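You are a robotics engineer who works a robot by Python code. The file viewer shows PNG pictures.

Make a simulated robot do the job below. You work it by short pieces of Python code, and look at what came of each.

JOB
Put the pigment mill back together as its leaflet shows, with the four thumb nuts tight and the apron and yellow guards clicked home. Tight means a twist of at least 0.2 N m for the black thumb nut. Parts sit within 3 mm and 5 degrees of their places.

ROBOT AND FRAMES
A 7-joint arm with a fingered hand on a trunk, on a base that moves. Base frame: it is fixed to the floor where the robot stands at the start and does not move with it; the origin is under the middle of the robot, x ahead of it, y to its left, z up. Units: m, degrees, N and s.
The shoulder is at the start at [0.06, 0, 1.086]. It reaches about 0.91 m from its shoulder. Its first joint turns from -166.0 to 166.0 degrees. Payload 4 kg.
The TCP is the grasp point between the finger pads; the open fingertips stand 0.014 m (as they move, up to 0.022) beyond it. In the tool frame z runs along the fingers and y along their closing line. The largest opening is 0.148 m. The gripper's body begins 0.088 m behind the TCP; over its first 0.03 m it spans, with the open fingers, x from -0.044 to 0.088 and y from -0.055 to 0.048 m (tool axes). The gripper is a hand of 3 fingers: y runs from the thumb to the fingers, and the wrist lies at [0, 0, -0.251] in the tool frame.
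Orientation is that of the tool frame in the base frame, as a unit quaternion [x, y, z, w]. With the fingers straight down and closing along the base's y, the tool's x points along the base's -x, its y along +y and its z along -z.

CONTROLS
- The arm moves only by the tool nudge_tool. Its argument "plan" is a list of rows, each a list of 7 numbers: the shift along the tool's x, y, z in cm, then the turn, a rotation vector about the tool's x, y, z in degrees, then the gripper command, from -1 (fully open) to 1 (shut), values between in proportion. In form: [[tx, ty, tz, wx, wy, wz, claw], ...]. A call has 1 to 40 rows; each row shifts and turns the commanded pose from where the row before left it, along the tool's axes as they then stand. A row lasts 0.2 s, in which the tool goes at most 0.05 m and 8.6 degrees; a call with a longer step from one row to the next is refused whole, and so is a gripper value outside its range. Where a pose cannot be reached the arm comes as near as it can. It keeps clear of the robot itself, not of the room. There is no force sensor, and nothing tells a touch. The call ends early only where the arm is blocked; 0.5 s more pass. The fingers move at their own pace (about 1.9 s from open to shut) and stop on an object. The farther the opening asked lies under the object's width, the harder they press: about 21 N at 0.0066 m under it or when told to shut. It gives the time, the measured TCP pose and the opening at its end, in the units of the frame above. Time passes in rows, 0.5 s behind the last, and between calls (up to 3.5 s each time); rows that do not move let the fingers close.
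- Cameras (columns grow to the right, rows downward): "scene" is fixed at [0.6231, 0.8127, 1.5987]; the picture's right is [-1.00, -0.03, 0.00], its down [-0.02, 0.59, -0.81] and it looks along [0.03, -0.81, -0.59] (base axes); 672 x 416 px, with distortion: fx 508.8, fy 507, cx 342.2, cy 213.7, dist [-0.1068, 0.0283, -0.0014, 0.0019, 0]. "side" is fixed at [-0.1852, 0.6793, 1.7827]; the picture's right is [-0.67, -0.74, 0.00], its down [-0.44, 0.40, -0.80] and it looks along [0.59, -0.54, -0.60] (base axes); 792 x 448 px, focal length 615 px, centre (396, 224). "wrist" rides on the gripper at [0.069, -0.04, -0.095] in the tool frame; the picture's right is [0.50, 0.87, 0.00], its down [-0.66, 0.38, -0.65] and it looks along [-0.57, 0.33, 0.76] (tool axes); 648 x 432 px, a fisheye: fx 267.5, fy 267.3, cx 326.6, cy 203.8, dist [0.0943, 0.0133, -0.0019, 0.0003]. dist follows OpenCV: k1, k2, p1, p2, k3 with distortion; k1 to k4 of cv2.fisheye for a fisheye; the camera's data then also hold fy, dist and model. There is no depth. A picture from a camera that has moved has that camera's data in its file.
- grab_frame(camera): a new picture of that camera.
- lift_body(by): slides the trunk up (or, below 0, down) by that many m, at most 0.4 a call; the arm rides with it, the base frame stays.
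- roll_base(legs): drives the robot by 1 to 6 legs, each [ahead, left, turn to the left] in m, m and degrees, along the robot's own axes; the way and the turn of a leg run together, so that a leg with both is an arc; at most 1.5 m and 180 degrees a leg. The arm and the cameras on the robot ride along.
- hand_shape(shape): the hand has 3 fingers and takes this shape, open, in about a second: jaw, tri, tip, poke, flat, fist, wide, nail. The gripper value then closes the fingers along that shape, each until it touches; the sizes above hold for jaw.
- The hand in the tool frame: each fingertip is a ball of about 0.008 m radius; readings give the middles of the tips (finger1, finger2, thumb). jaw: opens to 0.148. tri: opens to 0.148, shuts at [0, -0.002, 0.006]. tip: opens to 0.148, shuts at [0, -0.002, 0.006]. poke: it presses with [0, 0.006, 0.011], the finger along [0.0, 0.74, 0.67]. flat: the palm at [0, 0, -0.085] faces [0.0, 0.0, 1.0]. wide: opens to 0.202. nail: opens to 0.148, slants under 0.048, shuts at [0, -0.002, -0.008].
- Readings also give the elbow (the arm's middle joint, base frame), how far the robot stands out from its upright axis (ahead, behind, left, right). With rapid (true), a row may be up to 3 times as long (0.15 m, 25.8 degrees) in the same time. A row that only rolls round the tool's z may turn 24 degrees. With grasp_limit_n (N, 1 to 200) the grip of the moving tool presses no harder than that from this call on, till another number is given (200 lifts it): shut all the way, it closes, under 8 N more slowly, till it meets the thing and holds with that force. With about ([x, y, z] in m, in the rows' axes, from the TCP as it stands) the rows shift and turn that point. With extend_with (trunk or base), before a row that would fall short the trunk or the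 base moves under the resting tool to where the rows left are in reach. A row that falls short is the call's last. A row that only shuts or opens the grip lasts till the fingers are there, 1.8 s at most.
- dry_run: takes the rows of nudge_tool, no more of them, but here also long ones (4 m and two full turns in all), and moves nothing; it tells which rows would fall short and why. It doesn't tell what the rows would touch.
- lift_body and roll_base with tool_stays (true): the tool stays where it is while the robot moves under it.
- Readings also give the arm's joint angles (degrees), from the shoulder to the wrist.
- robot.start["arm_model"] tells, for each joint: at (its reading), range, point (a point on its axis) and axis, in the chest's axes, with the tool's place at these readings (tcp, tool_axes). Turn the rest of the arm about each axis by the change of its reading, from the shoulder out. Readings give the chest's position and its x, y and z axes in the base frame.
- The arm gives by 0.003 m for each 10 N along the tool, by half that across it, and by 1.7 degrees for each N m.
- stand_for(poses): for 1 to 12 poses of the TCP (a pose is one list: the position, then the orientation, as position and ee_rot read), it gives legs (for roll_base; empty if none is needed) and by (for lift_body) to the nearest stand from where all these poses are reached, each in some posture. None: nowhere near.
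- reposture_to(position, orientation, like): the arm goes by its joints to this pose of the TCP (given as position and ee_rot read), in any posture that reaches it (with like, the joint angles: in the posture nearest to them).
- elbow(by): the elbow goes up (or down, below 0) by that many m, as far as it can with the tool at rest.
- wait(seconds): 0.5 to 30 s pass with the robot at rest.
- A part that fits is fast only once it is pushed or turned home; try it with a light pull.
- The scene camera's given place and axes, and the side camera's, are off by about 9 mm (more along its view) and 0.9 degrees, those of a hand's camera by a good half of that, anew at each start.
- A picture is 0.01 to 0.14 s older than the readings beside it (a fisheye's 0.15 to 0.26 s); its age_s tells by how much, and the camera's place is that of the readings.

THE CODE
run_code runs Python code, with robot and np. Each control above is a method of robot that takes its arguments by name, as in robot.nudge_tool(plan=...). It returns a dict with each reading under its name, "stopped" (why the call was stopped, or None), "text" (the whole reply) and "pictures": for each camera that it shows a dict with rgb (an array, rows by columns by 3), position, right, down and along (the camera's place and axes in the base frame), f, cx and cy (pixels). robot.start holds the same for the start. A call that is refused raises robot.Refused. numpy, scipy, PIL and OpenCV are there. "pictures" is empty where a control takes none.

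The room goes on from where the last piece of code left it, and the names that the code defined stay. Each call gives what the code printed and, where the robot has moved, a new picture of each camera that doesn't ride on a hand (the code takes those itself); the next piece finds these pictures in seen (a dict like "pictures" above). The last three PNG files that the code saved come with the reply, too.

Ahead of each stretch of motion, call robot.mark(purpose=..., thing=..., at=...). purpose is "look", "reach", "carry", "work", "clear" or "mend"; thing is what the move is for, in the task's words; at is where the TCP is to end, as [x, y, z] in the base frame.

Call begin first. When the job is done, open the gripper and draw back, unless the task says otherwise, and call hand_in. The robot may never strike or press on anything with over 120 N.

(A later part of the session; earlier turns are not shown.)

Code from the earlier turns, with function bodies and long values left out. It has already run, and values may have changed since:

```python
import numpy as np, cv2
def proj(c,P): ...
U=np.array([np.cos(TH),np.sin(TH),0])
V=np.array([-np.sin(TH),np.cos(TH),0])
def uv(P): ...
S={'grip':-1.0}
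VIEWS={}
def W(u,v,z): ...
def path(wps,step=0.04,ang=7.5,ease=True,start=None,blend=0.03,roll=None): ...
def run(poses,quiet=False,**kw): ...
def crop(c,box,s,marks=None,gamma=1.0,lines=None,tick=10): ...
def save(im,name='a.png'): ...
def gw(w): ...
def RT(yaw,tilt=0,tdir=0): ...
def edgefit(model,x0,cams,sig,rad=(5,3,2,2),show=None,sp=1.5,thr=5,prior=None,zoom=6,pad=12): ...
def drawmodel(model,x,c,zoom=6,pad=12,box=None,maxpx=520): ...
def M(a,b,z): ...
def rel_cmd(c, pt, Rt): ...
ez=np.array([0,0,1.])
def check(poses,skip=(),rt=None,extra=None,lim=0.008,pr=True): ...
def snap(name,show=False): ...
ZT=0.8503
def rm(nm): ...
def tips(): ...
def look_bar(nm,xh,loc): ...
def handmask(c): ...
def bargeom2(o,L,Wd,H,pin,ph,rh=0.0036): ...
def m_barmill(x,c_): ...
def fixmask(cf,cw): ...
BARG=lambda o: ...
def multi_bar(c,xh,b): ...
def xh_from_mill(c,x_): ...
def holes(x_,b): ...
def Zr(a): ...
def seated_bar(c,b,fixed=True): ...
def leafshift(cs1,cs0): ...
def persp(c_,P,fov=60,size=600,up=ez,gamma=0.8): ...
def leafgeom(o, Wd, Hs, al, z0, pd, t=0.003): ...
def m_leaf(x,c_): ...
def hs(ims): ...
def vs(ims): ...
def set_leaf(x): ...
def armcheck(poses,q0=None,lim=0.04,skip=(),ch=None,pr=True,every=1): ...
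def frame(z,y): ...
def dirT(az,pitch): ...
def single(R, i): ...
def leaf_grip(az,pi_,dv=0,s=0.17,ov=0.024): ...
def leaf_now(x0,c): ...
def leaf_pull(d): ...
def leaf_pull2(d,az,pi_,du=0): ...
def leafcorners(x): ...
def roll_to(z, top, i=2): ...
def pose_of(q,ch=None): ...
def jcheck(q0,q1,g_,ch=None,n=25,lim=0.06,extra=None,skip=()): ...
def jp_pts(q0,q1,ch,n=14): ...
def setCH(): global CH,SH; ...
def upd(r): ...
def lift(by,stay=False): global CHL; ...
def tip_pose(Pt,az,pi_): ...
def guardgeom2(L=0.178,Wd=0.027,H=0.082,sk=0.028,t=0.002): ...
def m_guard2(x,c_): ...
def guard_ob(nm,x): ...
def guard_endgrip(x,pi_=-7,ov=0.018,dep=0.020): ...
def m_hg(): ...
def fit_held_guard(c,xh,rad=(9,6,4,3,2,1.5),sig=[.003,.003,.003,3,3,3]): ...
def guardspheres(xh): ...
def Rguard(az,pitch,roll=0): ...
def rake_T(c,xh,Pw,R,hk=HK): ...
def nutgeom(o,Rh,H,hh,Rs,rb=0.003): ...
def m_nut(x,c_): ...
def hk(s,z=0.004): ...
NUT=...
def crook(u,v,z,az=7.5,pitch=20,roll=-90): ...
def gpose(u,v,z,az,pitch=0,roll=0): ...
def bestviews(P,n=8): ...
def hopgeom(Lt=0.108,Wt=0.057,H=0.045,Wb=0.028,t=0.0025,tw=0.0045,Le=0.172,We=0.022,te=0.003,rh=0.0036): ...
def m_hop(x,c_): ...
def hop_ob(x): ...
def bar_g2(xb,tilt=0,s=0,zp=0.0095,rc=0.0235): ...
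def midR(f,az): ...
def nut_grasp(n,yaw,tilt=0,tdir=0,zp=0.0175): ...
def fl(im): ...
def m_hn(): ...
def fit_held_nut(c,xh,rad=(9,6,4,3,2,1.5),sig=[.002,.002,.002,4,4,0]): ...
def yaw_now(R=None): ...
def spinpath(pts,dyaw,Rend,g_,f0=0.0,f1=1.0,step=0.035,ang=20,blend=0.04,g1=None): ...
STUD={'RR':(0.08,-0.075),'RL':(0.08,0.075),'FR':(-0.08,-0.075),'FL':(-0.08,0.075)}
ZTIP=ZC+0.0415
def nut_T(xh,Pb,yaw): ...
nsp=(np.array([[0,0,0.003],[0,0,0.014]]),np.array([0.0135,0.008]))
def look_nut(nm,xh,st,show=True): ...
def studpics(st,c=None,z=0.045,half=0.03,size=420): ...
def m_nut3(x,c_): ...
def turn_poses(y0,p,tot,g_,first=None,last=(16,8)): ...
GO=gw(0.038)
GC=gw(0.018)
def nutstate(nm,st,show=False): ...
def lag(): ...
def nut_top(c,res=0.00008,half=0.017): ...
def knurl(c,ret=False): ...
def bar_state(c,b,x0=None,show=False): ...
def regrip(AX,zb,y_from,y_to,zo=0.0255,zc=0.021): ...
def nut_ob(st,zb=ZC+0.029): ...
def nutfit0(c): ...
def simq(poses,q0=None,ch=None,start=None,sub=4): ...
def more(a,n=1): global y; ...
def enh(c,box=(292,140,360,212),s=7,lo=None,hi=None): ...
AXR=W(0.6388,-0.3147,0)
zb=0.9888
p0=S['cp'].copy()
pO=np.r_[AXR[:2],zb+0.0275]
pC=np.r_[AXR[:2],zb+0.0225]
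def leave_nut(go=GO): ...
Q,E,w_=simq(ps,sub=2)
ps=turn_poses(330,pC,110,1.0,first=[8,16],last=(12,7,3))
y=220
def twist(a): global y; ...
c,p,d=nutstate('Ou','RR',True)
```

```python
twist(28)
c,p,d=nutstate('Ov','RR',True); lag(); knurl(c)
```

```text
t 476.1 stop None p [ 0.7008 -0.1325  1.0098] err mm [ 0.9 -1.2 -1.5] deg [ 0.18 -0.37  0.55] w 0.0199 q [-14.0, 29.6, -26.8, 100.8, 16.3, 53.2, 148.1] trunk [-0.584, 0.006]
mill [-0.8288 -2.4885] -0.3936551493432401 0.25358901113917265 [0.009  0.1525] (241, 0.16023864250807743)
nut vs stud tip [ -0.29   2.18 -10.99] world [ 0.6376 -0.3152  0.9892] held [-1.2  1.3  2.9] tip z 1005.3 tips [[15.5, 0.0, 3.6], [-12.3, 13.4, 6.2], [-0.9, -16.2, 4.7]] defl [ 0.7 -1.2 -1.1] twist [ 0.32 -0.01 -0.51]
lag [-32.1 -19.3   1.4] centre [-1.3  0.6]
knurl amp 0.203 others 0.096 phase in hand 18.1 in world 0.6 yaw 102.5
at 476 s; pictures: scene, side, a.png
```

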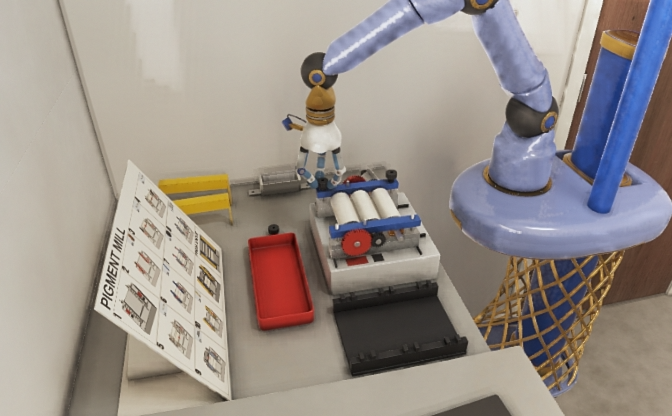

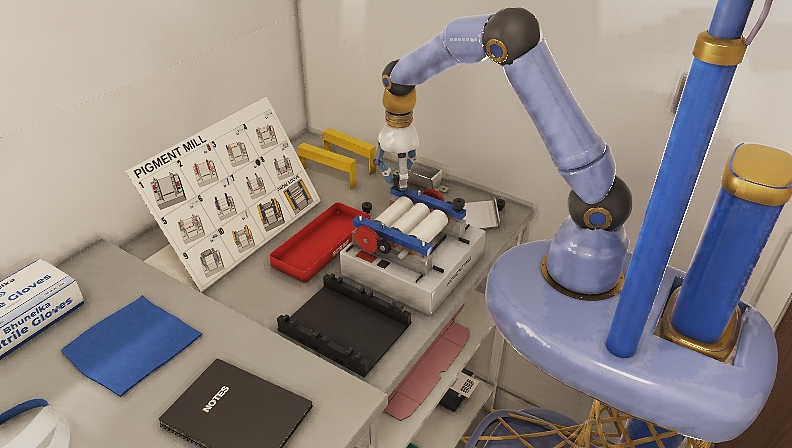

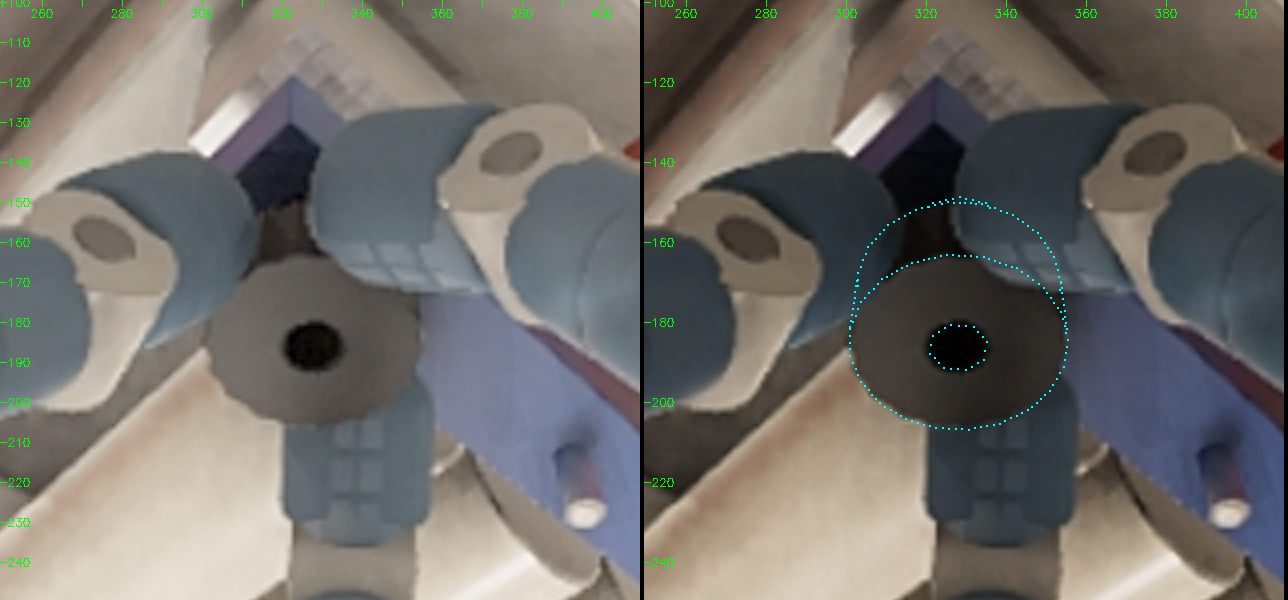

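```python
go=gw(0.040)
pg,Rg=nut_grasp(NUT['nut2'],240); p0=S['cp'].copy()
check([(pg,Rg,go)],lim=0.02,skip=('table',))
ps0=leave_nut(go)
robot.mark(purpose='reach',thing='third black thumb nut',at=[float(x) for x in pg])
run(ps0,quiet=True)
ps=spinpath([p0+0.045*ez,W(0.745,-0.350,1.03),pg+0.075*ez,pg+0.045*ez],240-y,Rg,go,f0=0.12,f1=0.8,step=0.04,ang=20)
cl=check(ps,lim=0.02); Q,E,w_=simq(ps,sub=3); print(len(ps),np.round(Q[-1]),E[:,1].min(),w_)
assert cl>0.005 and w_<0.0005
run(ps+[ps[-1]]*3,rapid=True)
c=snap('Qa')
xn,sdn=edgefit(m_nut,np.r_[NUT['nut2'],0,0.013,0.024,0.012,0.007],[c],[.004,.004,0,0,0,0,0],rad=(9,6,4,3,2,1.5)); print(xn,sdn,edgefit.q)
save([crop(c,(0,0,648,432),1.5,tick=100),drawmodel(m_nut,xn,c,6,20)],'a.png')
```

```text
clearance mm {'trayN': (10.8, 0), 'trayF': (18.4, 0), 'trayR': (6.1, 0), 'nut2': (2.7, 0)}
clearance mm {'NRR': (11.5, 0)}
10 [10. 54.  3. 69. -3. 57. 23.] -0.31460755367348214 1.052561800808295e-06
t 480.2 stop None p [ 0.8205 -0.1353  0.9174] err mm [-0.5 -0.6 -1.4] deg [-0.21  0.27  0.02] w 0.0403 q [9.8, 54.2, 2.1, 69.4, -2.2, 56.7, 22.8] trunk [-0.584, 0.006]
[ 0.7551 -0.3508  0.      0.013   0.024   0.012   0.007 ] [0.0001 0.0001 0.     0.     0.     0.     0.    ] (93, 0.26138173771446727)
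at 480 s; pictures: scene, side, a.png
```

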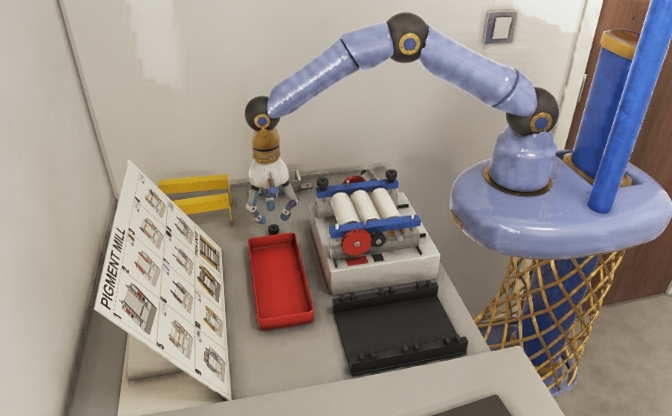

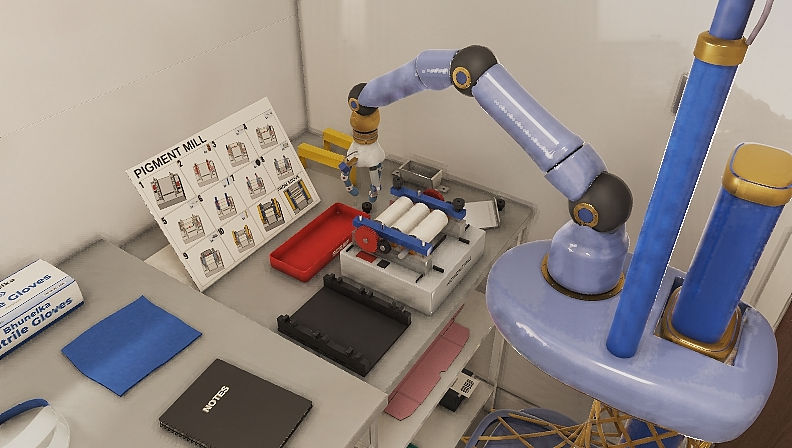

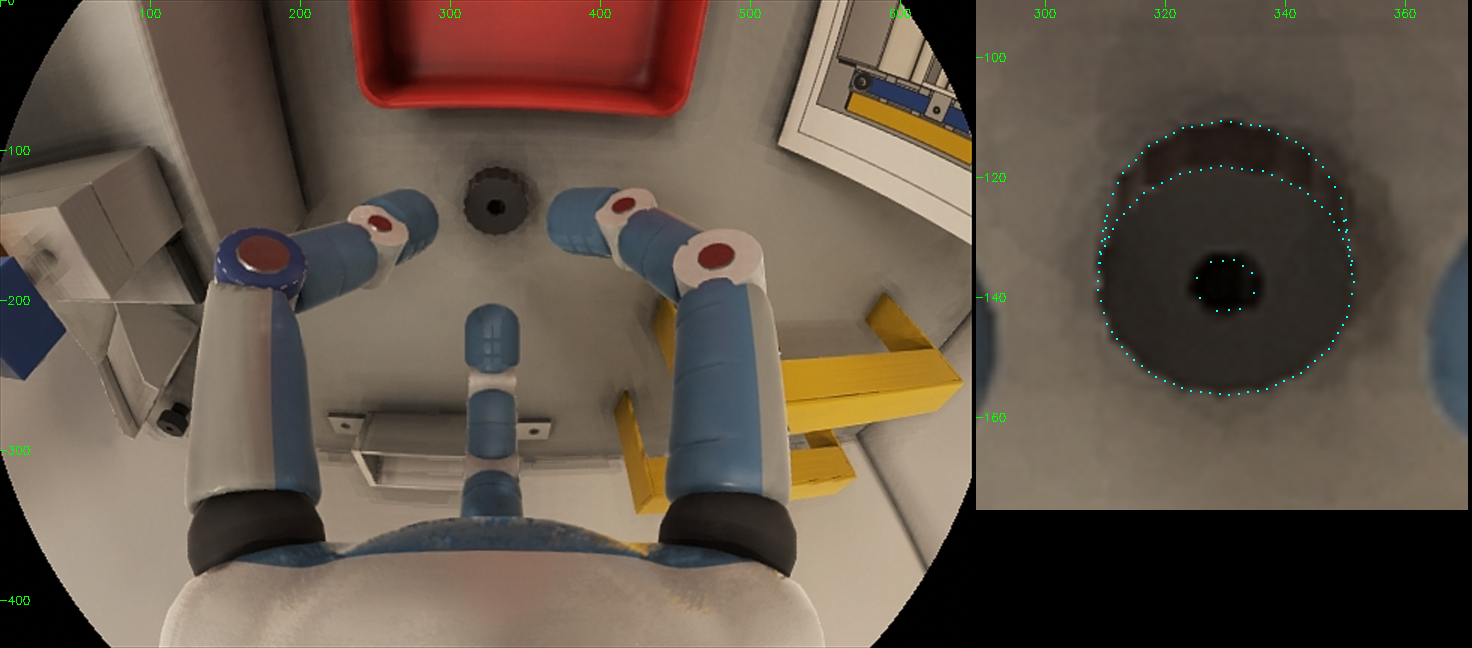

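```python
NUT['nut2']=np.array([0.7550,-0.3506])
pg,Rg=nut_grasp(NUT['nut2'],240); pc,Rc_=rel_cmd(c,pg,Rg)
run(path([(pc,Rc_,go)],step=0.02)+[(pc,Rc_,gw(0.033)),(pc,Rc_,gw(0.026)),(pc,Rc_,GC)]); lag(); print(tips())
assert 0.02<S['r']['width']<0.034
rm('nut2')
xh=np.array([-0.0005,-0.0004,0.0025,0,0,0])
YS=445
pe,Re=nut_T(xh,M(*STUD['RL'],ZTIP+0.007),YS)
p0=S['cp']
ps=spinpath([p0+0.09*ez,W(0.725,-0.29,pe[2]+0.01),pe+0.02*ez,pe],YS-240,Re,GC,f0=0.15,f1=0.93,step=0.04,ang=20); print(len(ps))
cl=check(ps,rt=0.017,extra=nsp,lim=0.02,skip=('table',)); Q,E,w_=simq(ps,sub=3); print(np.round(Q[-1]),E[:,1].min(),w_)
assert cl>0.005 and w_<0.0005
robot.mark(purpose='carry',thing='third black thumb nut',at=[float(x) for x in pe])
run(ps+[ps[-1]]*3,rapid=True)
c,xh,d=look_nut('Qb',xh,'RL'); lag(); print(np.round((nutfit0(c)-np.r_[STUD['RL'],ZTIP])*1000,2),uv(M(*STUD['RL'],ZTIP)))
save(studpics('RL',c,z=0.05),'b.png')
```

```text
t 483.2 stop None p [ 0.8219 -0.1345  0.8749] err mm [-0.4 -0.8 -0.5] deg [-0.26  0.02  0.02] w 0.027 q [9.6, 58.3, 1.9, 69.6, -2.2, 51.9, 22.9] trunk [-0.584, 0.006]
lag [ 5.8 -3.8 -1.6] centre [ 0.7 -0.7]
[[14.7, 9.4, 3.1], [-13.7, 8.9, 3.3], [0.2, -18.0, 4.1]]
14
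clearance mm {'trayR': (19.5, 0), 'studFL': (7.0, 13), 'barLs': (18.0, 13)}
[  25.   37.   51.   97.  -32.   62. -138.] -0.3350969514975464 7.094253716331562e-07
t 487.0 stop None p [0.6591 0.0129 1.0267] err mm [-1.9 -0.5 -1. ] deg [-0.06 -0.25 -0.21] w 0.0283 q [25.4, 37.3, 52.5, 97.9, -33.3, 61.7, -136.7] trunk [-0.584, 0.006]
held [ 0.8888 -2.1938  4.3288] [-1.6369  2.7587  0.    ] (74, 0.2664018207796927) sd [0.2851 0.1881 0.5226] [0.944  0.5471] world [ 0.6397 -0.1668  1.0038] z [0.0305 0.0471 0.9984]
tips on nut r,z [[16.6, 18.3], [18.2, 20.3], [16.9, 18.8]]
mill [1.2835 0.0029] -0.03312267391740886 -0.6537977844347407 [ 0.0367 -0.5641] (328, 0.23218610668270845)
part vs seat mm [-1.84 -2.35  3.47] deg [-0.52  3.9  85.46]
[[14.2, 7.7, 3.1], [-14.0, 8.3, 2.4], [0.2, -19.1, 4.0]] defl [-2.1207 -0.5917 -1.5788]
lag [ 3.8 -6.2  1. ] centre [-0.1 -1.9]
[-1.42 -1.04  3.18] [ 0.6407 -0.1644  1.0002]
at 487 s; pictures: scene, side, a.png, b.png
```

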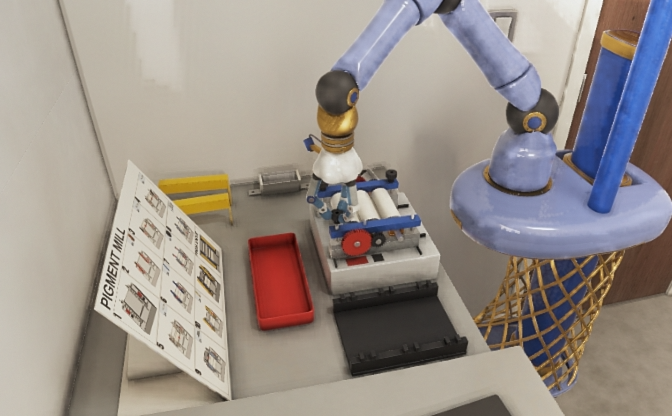

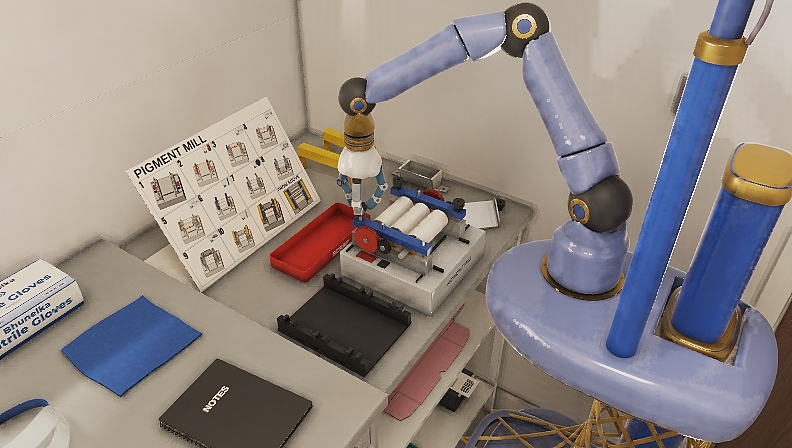

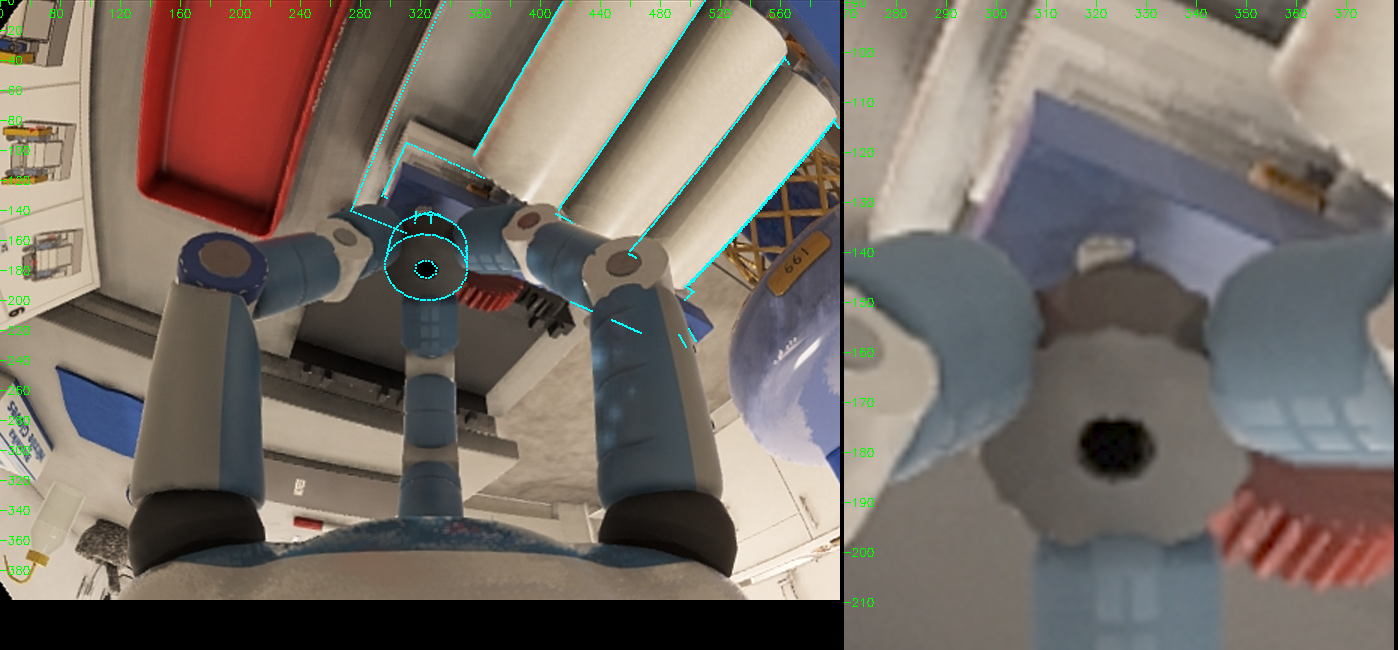

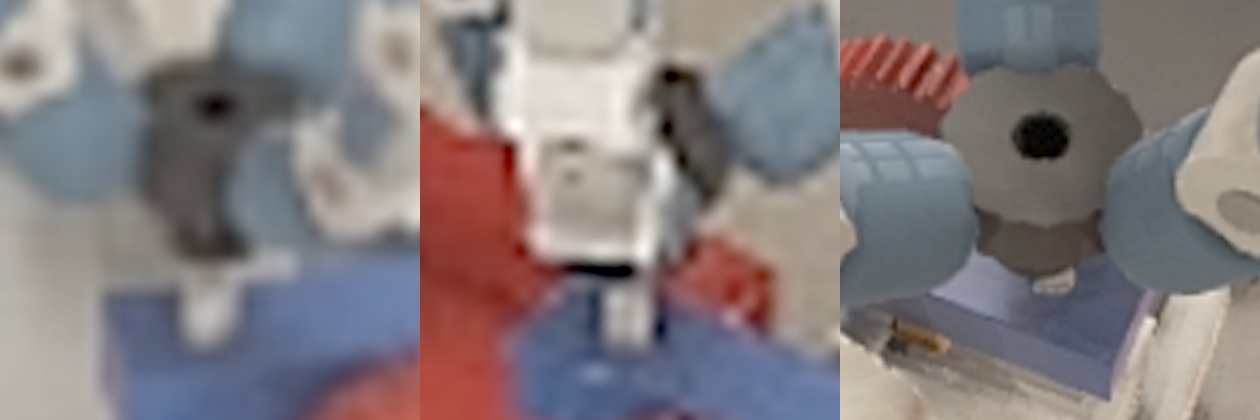

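```python
p1=S['cp']+0.0009*U+0.0013*V-0.002*ez
run([(p1+0.001*ez,S['cR'],GC),(p1,S['cR'],GC),(p1,S['cR'],GC)])
c,xh,d=look_nut('Qc',xh,'RL'); print(np.round((nutfit0(c)-np.r_[STUD['RL'],ZTIP])*1000,2))
```

```text
t 487.6 stop None p [0.6607 0.0138 1.025 ] err mm [-0.9 -1.1 -0.7] deg [-0.06 -0.25 -0.21] w 0.028 q [25.0, 37.8, 52.3, 97.4, -33.5, 61.7, -136.6] trunk [-0.584, 0.006]
held [ 1.6705 -2.7284  3.1497] [-1.1819  2.5314  0.    ] (73, 0.31584252015498976) sd [0.3091 0.1883 0.5604] [0.9615 0.5012] world [ 0.6423 -0.167   1.0035] z [0.022  0.044  0.9988]
tips on nut r,z [[16.3, 17.3], [18.3, 18.2], [16.5, 17.6]]
mill [ 0.809  -0.6234] -0.04185451541516838 0.19370846249401852 [ 0.0142 -0.0235] (330, 0.18214464454146362)
part vs seat mm [ 0.74 -1.9   3.06] deg [-1.13  2.91 85.46]
[[14.2, 7.7, 3.1], [-14.0, 6.8, 3.4], [0.2, -19.1, 4.0]] defl [-0.8414 -0.9944 -1.0816]
[ 0.79 -0.5   2.33]
at 488 s; pictures: scene, side, a.png
```

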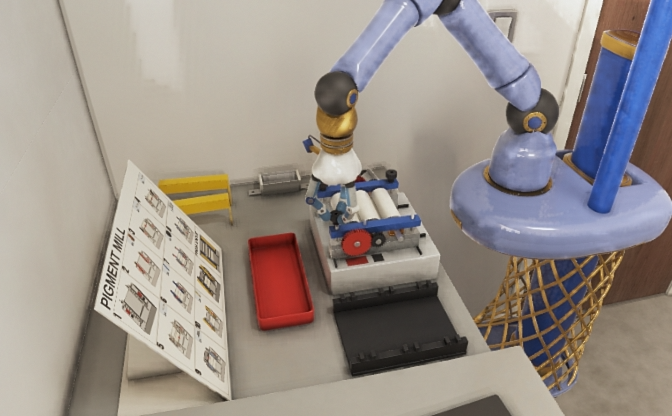

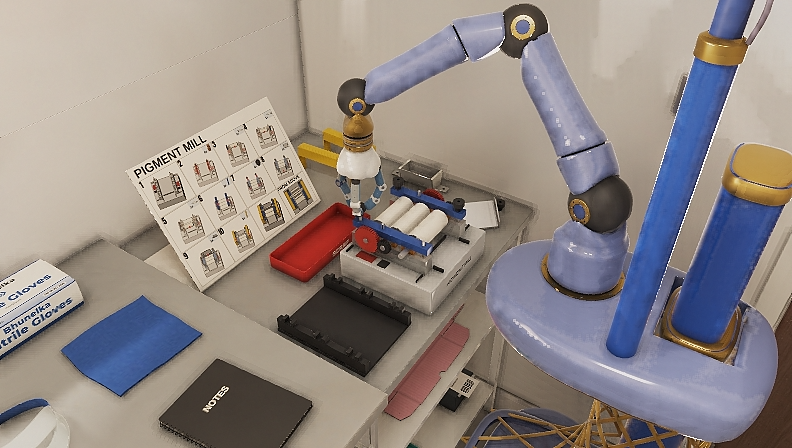

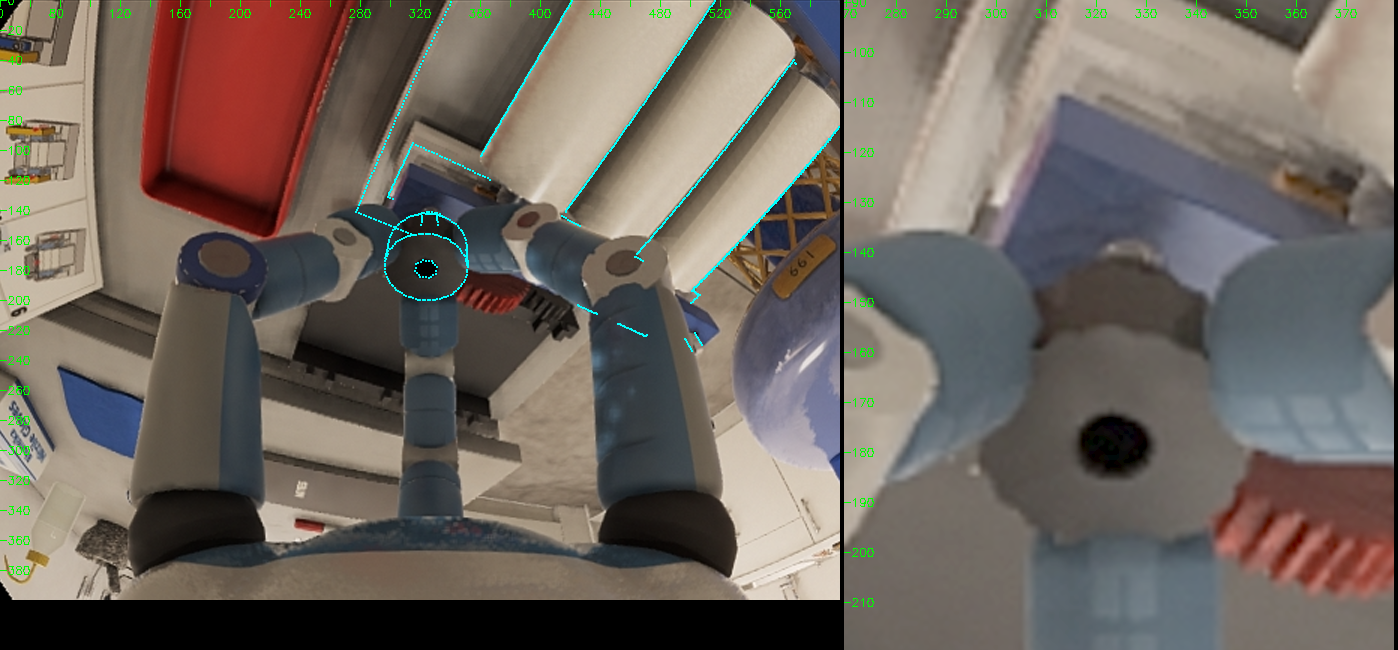

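```python
p1=S['cp']-0.0006*U+0.0008*V
run([(p1-h*ez,S['cR'],GC) for h in (0.001,0.003,0.0055,0.008,0.010,0.011,0.011)])
c,p,d=nutstate('Qd','RL',True); lag(); knurl(c)
```

```text
t 489.1 stop None p [0.6605 0.0147 1.0156] err mm [-0.3 -0.8  0.9] deg [-0.13 -0.34 -0.21] w 0.028 q [24.6, 38.3, 51.7, 98.3, -34.3, 60.4, -135.9] trunk [-0.584, 0.006]
mill [ 1.1642 -0.4607] -0.04402439649506751 0.6085709276012019 [0.0142 0.0225] (290, 0.22470178330292676)
nut vs stud tip [-0.68  0.05 -8.23] world [ 0.6413 -0.1649  0.9926] held [ 0.7 -1.9  4.6] tip z 1011.3 tips [[14.2, 7.8, 4.1], [-14.0, 6.8, 3.4], [0.2, -19.1, 4.0]] defl [-0.8 -1.5  0.5] twist [0.24 0.18 0.16]
lag [ 5.8 -1.7 -0.8] centre [ 0.4 -2.1]
knurl amp 0.173 others 0.165 phase in hand 9.8 in world 14.6 yaw 84.8
at 489 s; pictures: scene, side, a.png
```

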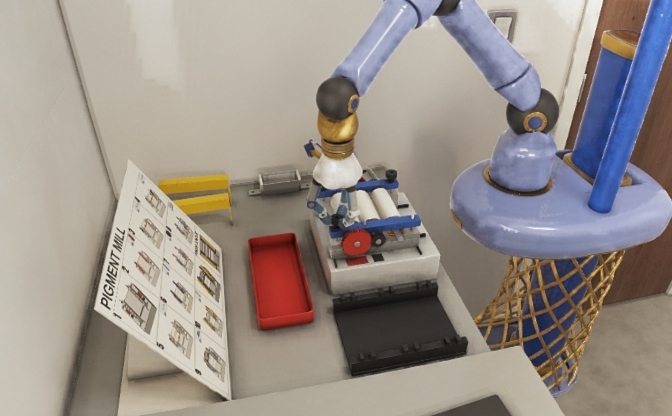

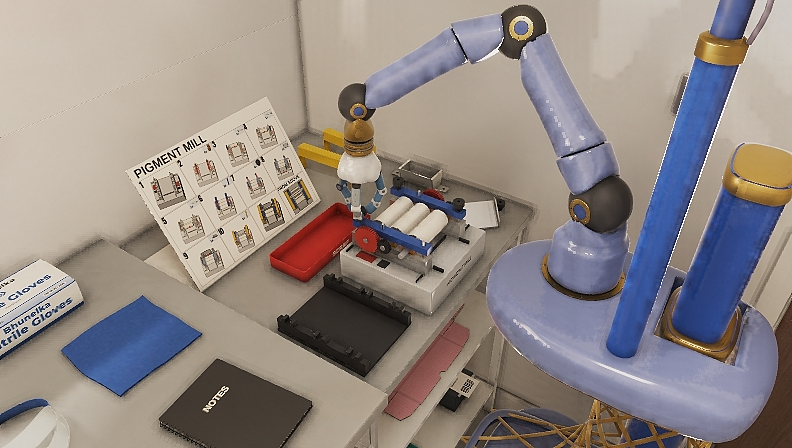

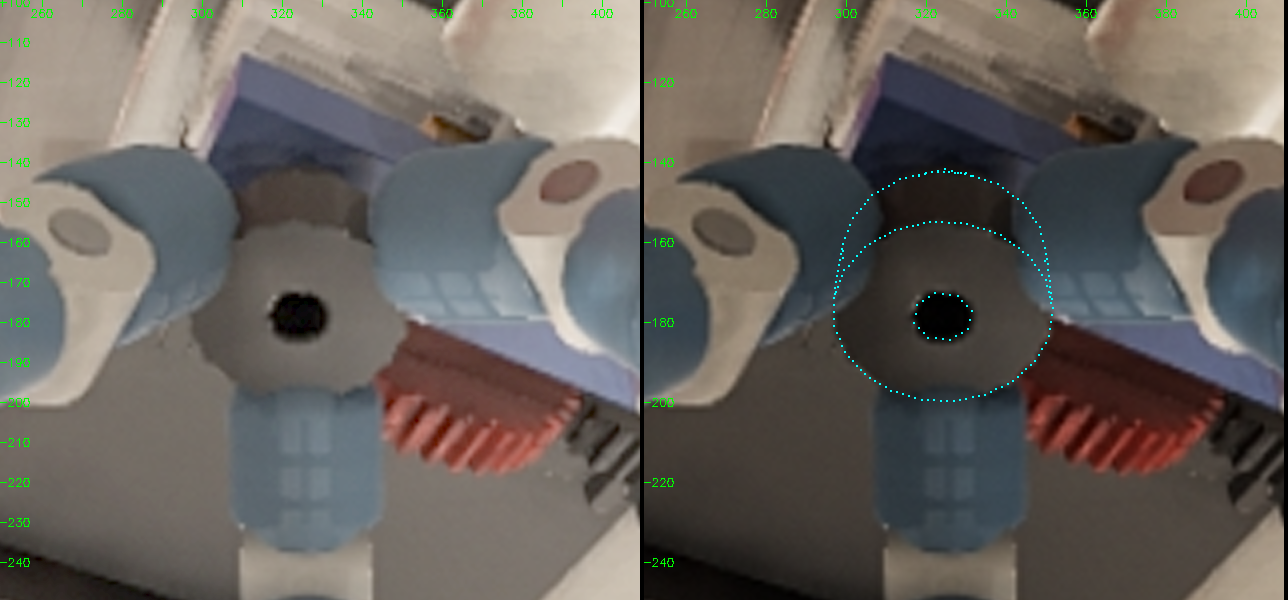

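```python
AX=W(0.6411,-0.1647,0); pA=np.r_[AX[:2],S['cp'][2]-0.0003]
robot.mark(purpose='work',thing='third black thumb nut (screw it down)',at=[float(x) for x in pA-0.005*ez])
ps=turn_poses(445,pA,330,GC); Q,E,w_=simq(ps,sub=2); print(np.round(Q[-1]),E[:,1].min(),w_); assert E[:,1].min()>-0.40 and w_<0.0003
assert run(ps); tot=330
c,p,d=nutstate('Qe','RL',True); lag(); knurl(c); print('elbow',uv(np.array(S['r']['elbow'])))
```

```text
[-28.  30. -21.  98.  13.  55. 157.] -0.32906684468692726 1.6154307757468283e-06
t 492.7 stop None p [0.6597 0.014  1.0151] err mm [-2.1  0.2  0.7] deg [-0.15 -0.06 -0.14] w 0.029 q [-28.8, 29.8, -22.1, 98.1, 13.2, 54.7, 156.9] trunk [-0.584, 0.006]
mill [0.13   1.3213] -1.2506234444320565 5.084031605342872 [-0.0475 -0.1733] (254, 0.31381595072483925)
nut vs stud tip [ -1.55   0.71 -12.8 ] world [ 0.6408 -0.1641  0.9926] held [ 0.5 -1.7  4.5] tip z 1011.2 tips [[14.6, 9.0, 3.3], [-13.6, 6.6, 4.5], [0.2, -19.1, 4.0]] defl [-2.1 -0.2  0.7] twist [-0.07  0.07  0.11]
lag [ 9.5  0.2 -3.8] centre [ 1.3 -1.9]
knurl amp 0.183 others 0.149 phase in hand 11.4 in world 6.3 yaw 114.9
elbow [ 0.3554 -0.1782  1.421 ]
at 493 s; pictures: scene, side, a.png
```

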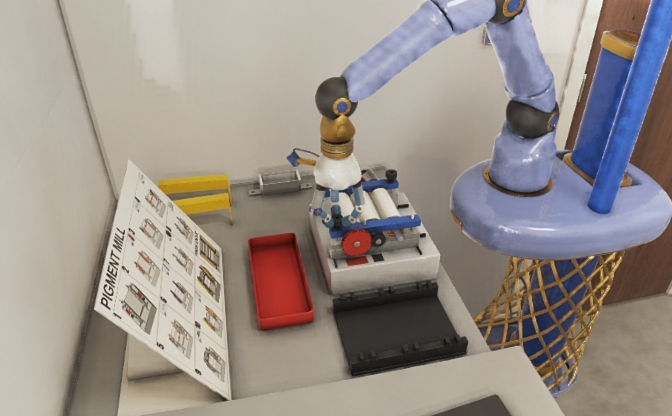

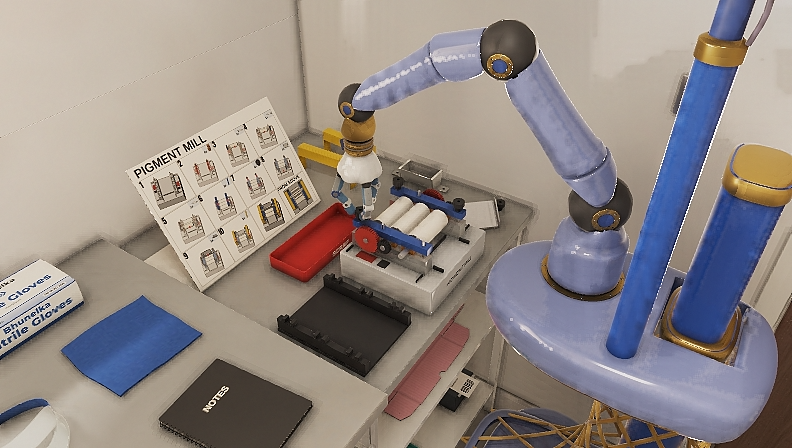

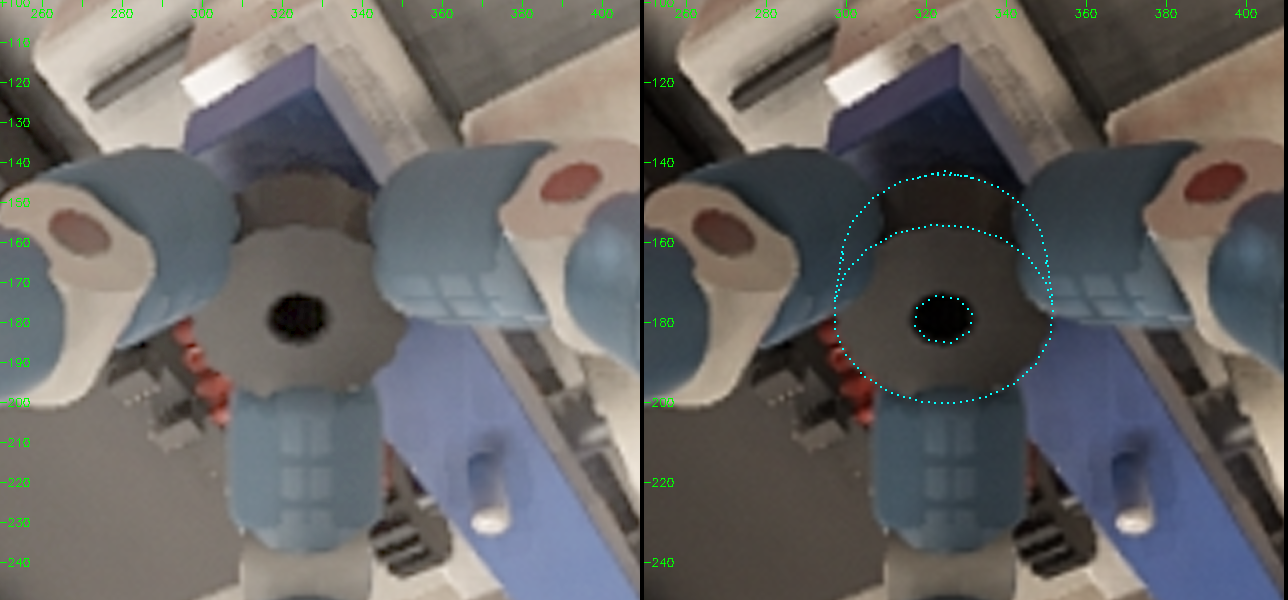

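```python
AX=W(0.6411,-0.1644,0)
ps,pC=regrip(AX,0.9928,115,445,zo=0.026,zc=0.0205); ps+=turn_poses(445,pC,330,GC)
Q,E,w_=simq(ps,sub=2); assert E[:,1].min()>-0.40 and w_<0.0003
assert run(ps); tot+=330
c,p,d=nutstate('Qf','RL',True); lag(); knurl(c)
```

```text
t 500.0 stop None p [0.6611 0.0127 1.0123] err mm [-0.6 -1.4 -1. ] deg [-0.   -0.   -0.14] w 0.0231 q [-29.3, 30.3, -23.0, 98.3, 14.0, 54.2, 156.2] trunk [-0.584, 0.006]
mill [-2.6058  0.1905] -1.959633637359624 1.4933165387703216 [-0.2057 -0.0191] (265, 0.2012065006246879)
nut vs stud tip [-0.53  2.22 -9.95] world [ 0.6402 -0.1646  0.9915] held [-0.9 -0.5  2.1] tip z 1006.2 tips [[13.5, 9.0, 5.6], [-14.6, 8.8, 4.8], [0.2, -17.9, 5.6]] defl [-0.6 -1.5 -1.7] twist [-0.02  0.04  0.14]
lag [ 5.1 -4.3  2.3] centre [-0.5 -0.8]
knurl amp 0.215 others 0.157 phase in hand 12.0 in world 6.9 yaw 114.9
at 500 s; pictures: scene, side, a.png
```

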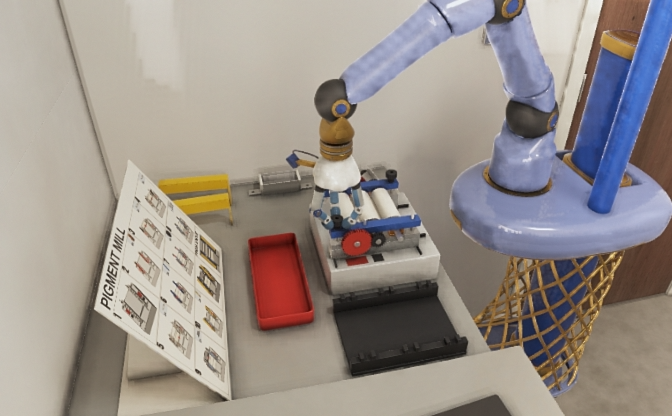

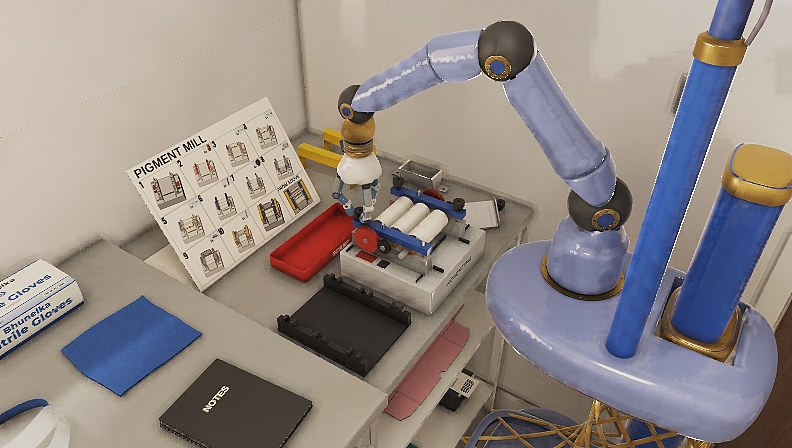

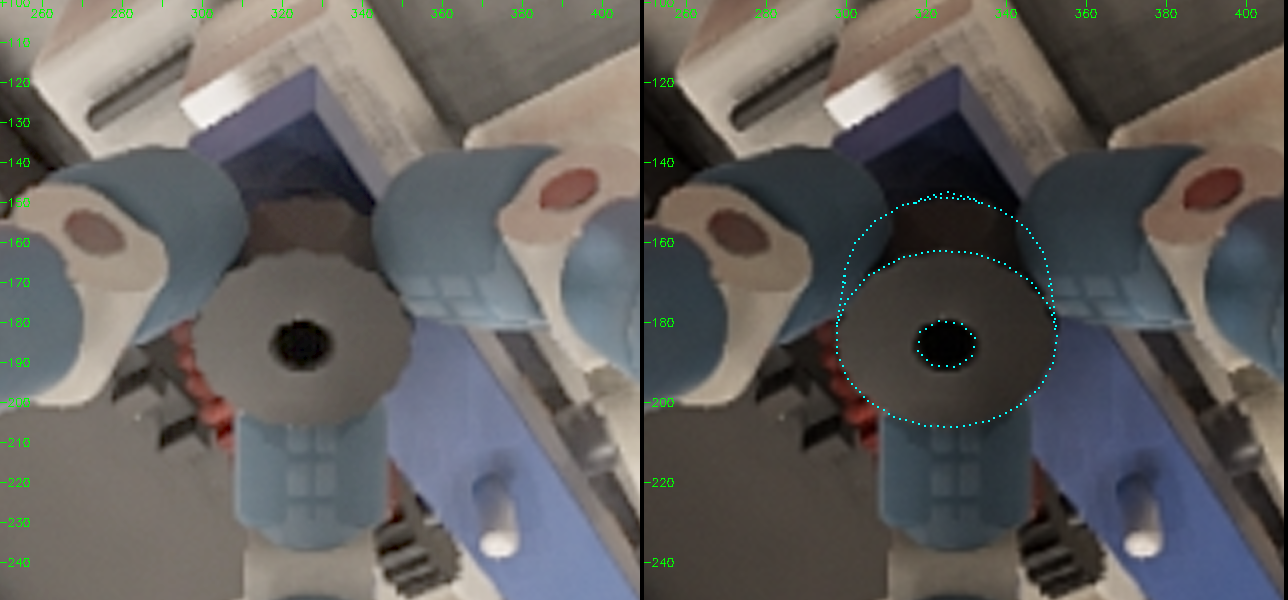

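```python
AX=W(0.6408,-0.1644,0); zb=0.9912
for k in range(2):
    ps,pC=regrip(AX,zb,115,445,zo=0.0265,zc=0.0212); ps+=turn_poses(445,pC,330,GC)
    Q,E,w_=simq(ps,sub=2); assert E[:,1].min()>-0.40 and w_<0.0003
    assert run(ps); tot+=330; zb-=0.0012
    c,p,d=nutstate('Qg%d'%k,'RL',k==1); lag(); x_=bar_state(c,0.075,show=True)
    if x_[4]>0.5: break
print(tot)
```

```text
t 507.3 stop None p [0.661  0.013  1.0111] err mm [-0.4 -1.  -1.3] deg [-0.2  -0.16 -0.04] w 0.024 q [-30.5, 30.6, -24.5, 98.4, 14.8, 54.2, 155.5] trunk [-0.584, 0.006]
mill [0.2359 0.5692] -0.8365148602619465 5.5938832941937084 [-0.0364 -0.1678] (248, 0.3012314089978614)
nut vs stud tip [ -1.97   0.54 -15.03] world [ 0.64   -0.1644  0.9909] held [-0.7 -0.7  1.8] tip z 1005.8 tips [[15.0, 9.0, 3.6], [-14.7, 7.9, 5.4], [0.2, -17.9, 5.6]] defl [-0.8 -1.2 -1.7] twist [-0.05  0.19  0.03]
lag [ 3.3  0.9 -0.9] centre [ 0.5 -0.5]
mill [ 0.2536 -2.6369] -0.08729060743200057 -0.8797310053712603 [ 0.036  -0.1846] (215, 0.2059814996732397)
mill [-1.2131 -0.0768] 0.06188225557763016 0.01895788777516524 [ 0.0264 -0.0709] (269, 0.17106322216153858)
bar [-0.15  0.4  13.27] [-0.28  0.12 -0.17] (362, 0.18984425857093673) front/rear height [np.float64(13.43), np.float64(13.11)]
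t 514.6 stop None p [0.6596 0.0121 1.0081] err mm [-1.8 -1.9 -3.1] deg [ 0.21 -0.1  -0.14] w 0.0251 q [-30.9, 30.8, -25.1, 98.7, 15.7, 53.8, 154.8] trunk [-0.584, 0.006]
mill [-0.6005  1.1543] -1.364104689097361 3.918283045604881 [-0.0879 -0.1363] (240, 0.29941879165025237)
nut vs stud tip [ -1.71   0.56 -15.26] world [ 0.6401 -0.1645  0.9889] held [-0.6 -1.4  1.7] tip z 1003.4 tips [[12.6, 8.2, 4.8], [-14.1, 8.5, 5.1], [0.2, -17.9, 5.6]] defl [-1.3 -1.6 -2.6] twist [ 0.19 -0.04  0.1 ]
lag [ 5.5 -6.8  3.7] centre [-0.9 -1.4]
mill [ 0.2253 -2.6619] -0.07961541376198145 -0.9458763581089696 [ 0.0387 -0.1775] (218, 0.21995216165134535)
mill [-1.1269 -0.0769] 0.08410837423312345 -0.11758353589827865 [ 0.0526 -0.0709] (269, 0.1756754479809387)
bar [-0.17  0.37 13.31] [-0.28  0.09 -0.17] (353, 0.189317107664849) front/rear height [np.float64(13.44), np.float64(13.19)]
1320
at 515 s; pictures: scene, side, a.png, b.png
```

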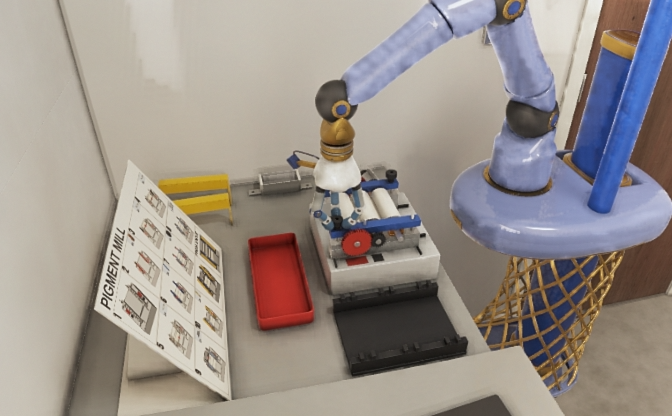

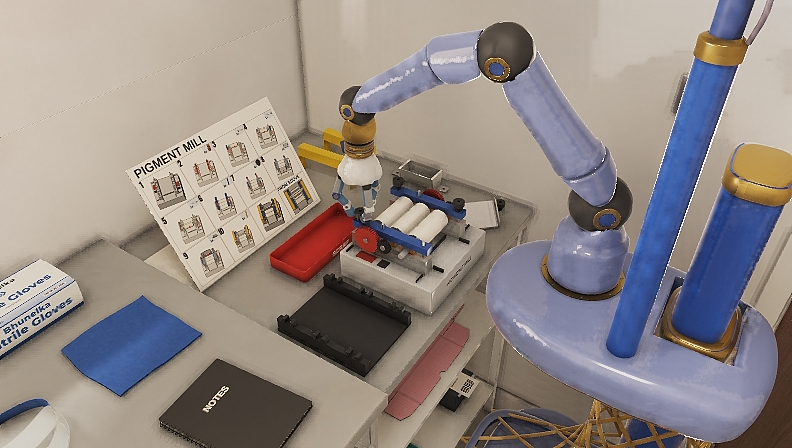

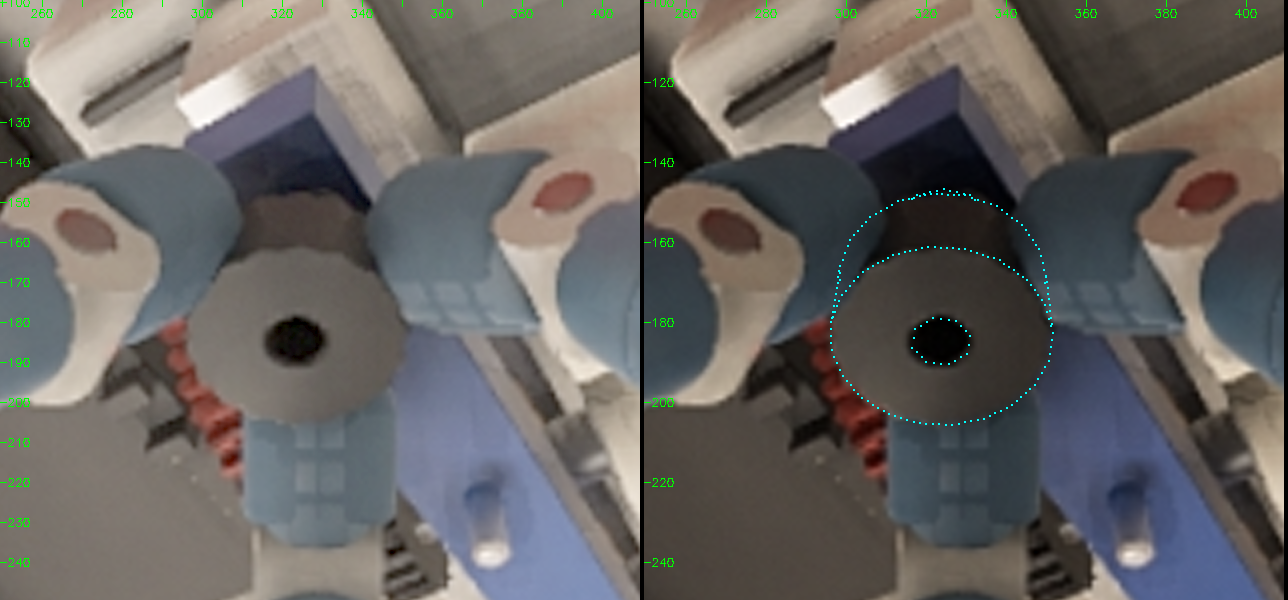

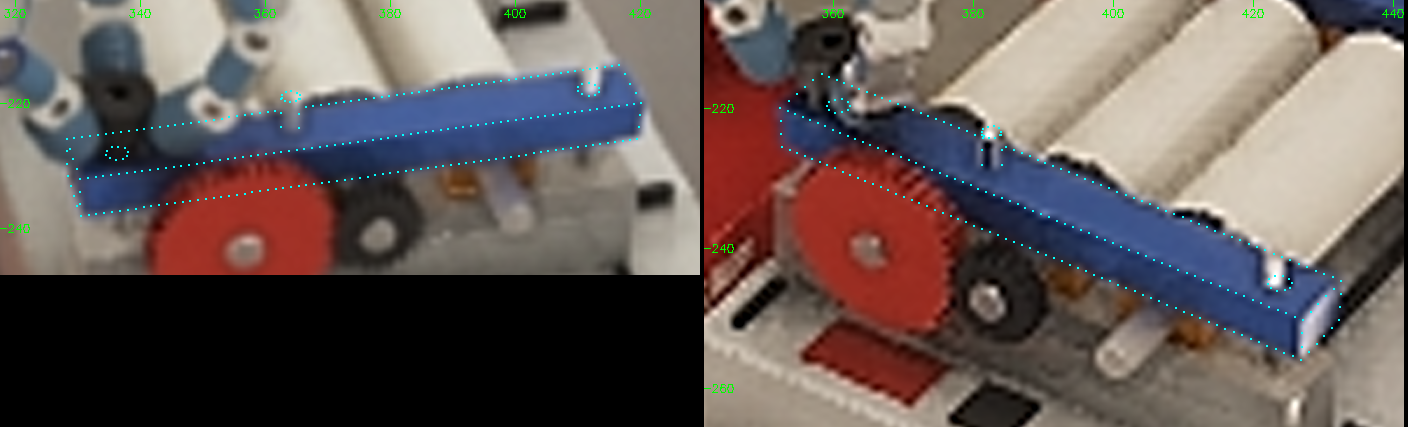

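```python
nut_ob('RL')
Pa_=W(0.52,-0.47,ZT+0.025)
o=[]
for k,cc in VIEWS.items():
    d=Pa_-cc['position']; r=np.linalg.norm(d)
    if d@cc['along']/r<0.2 or r>0.45: continue
    pts=np.array([Pa_+W(a,b,0) for a in(-0.05,0,0.05) for b in (-0.05,0,0.05)]); q=proj(cc,pts); ok=(q[:,0]>20)&(q[:,0]<628)&(q[:,1]>3)&(q[:,1]<420)&(np.hypot(q[:,0]-326,q[:,1]-204)<320)
    hm=handmask(cc); vis=sum(bool(ok[i] and hm[int(q[i,1]),int(q[i,0])]) for i in range(9))
    if vis>=7: dd=uv(-d); o.append((k,vis,round(r,2),int(np.degrees(np.arctan2(dd[1],dd[0]))),int(np.degrees(np.arcsin(dd[2]/r)))))
print(o)
```

```text
[('b1c', 9, np.float64(0.28), 117, 47), ('b1d', 8, np.float64(0.28), 112, 50), ('b1e', 8, np.float64(0.28), 112, 50), ('b1f', 8, np.float64(0.28), 113, 49), ('b1g', 8, np.float64(0.28), 112, 49), ('b1h', 8, np.float64(0.28), 112, 50), ('b1i', 8, np.float64(0.28), 112, 50), ('b1j', 8, np.float64(0.29), 109, 45), ('b1k', 7, np.float64(0.29), 108, 44), ('b1l', 7, np.float64(0.31), 113, 53), ('B4d', 9, np.float64(0.29), 95, 49), ('B4e', 9, np.float64(0.28), 96, 48), ('B4g', 9, np.float64(0.28), 96, 48), ('B4h', 8, np.float64(0.28), 99, 49), ('B4i', 8, np.float64(0.27), 99, 48), ('B4f', 9, np.float64(0.31), 99, 55), ('B6c', 8, np.float64(0.4), 94, 33), ('B6d', 9, np.float64(0.39), 94, 32), ('B6e', 8, np.float64(0.39), 94, 32), ('B6g', 9, np.float64(0.4), 93, 31), ('B6h', 9, np.float64(0.4), 94, 31), ('B6f', 8, np.float64(0.41), 95, 39), ('Ng', 9, np.float64(0.32), 31, 48), ('Nh', 8, np.float64(0.3), 29, 51), ('Ni', 8, np.float64(0.3), 30, 51), ('Nj', 8, np.float64(0.3), 30, 51), ('Nm', 8, np.float64(0.3), 29, 51), ('Ol', 8, np.float64(0.29), 77, 56), ('On', 9, np.float64(0.29), 131, 54), ('Ov', 8, np.float64(0.31), 30, 50)]
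at 515 s; pictures: none, as the robot has not moved
```

```python
ks=['Ng','Ol','On','B4d','b1c','Ma']
VP={}
def pv(k,P,half=0.10,size=500):
    cc=VIEWS[k] if isinstance(k,str) else k; r=np.linalg.norm(P-cc['position']); fov=np.degrees(2*np.arctan(half/r)); im=persp(cc,P,fov=fov,size=size,gamma=1.0)
    d=(P-cc['position'])/r; rr=np.cross(d,ez); rr/=np.linalg.norm(rr); cam=dict(position=cc['position'],right=rr,down=np.cross(d,rr),along=d,f=size/2/np.tan(np.radians(fov/2)),cx=size/2,cy=size/2,rgb=im,model=None)
    if isinstance(k,str): VP[k]=cam
    return crop(cam,(0,0,size,size),1,tick=50)
ims=[pv(k,Pa_) for k in ks]
save(vs([hs(ims[:3]),hs(ims[3:])]),'a.png')
```

```text
at 515 s; pictures: a.png
```

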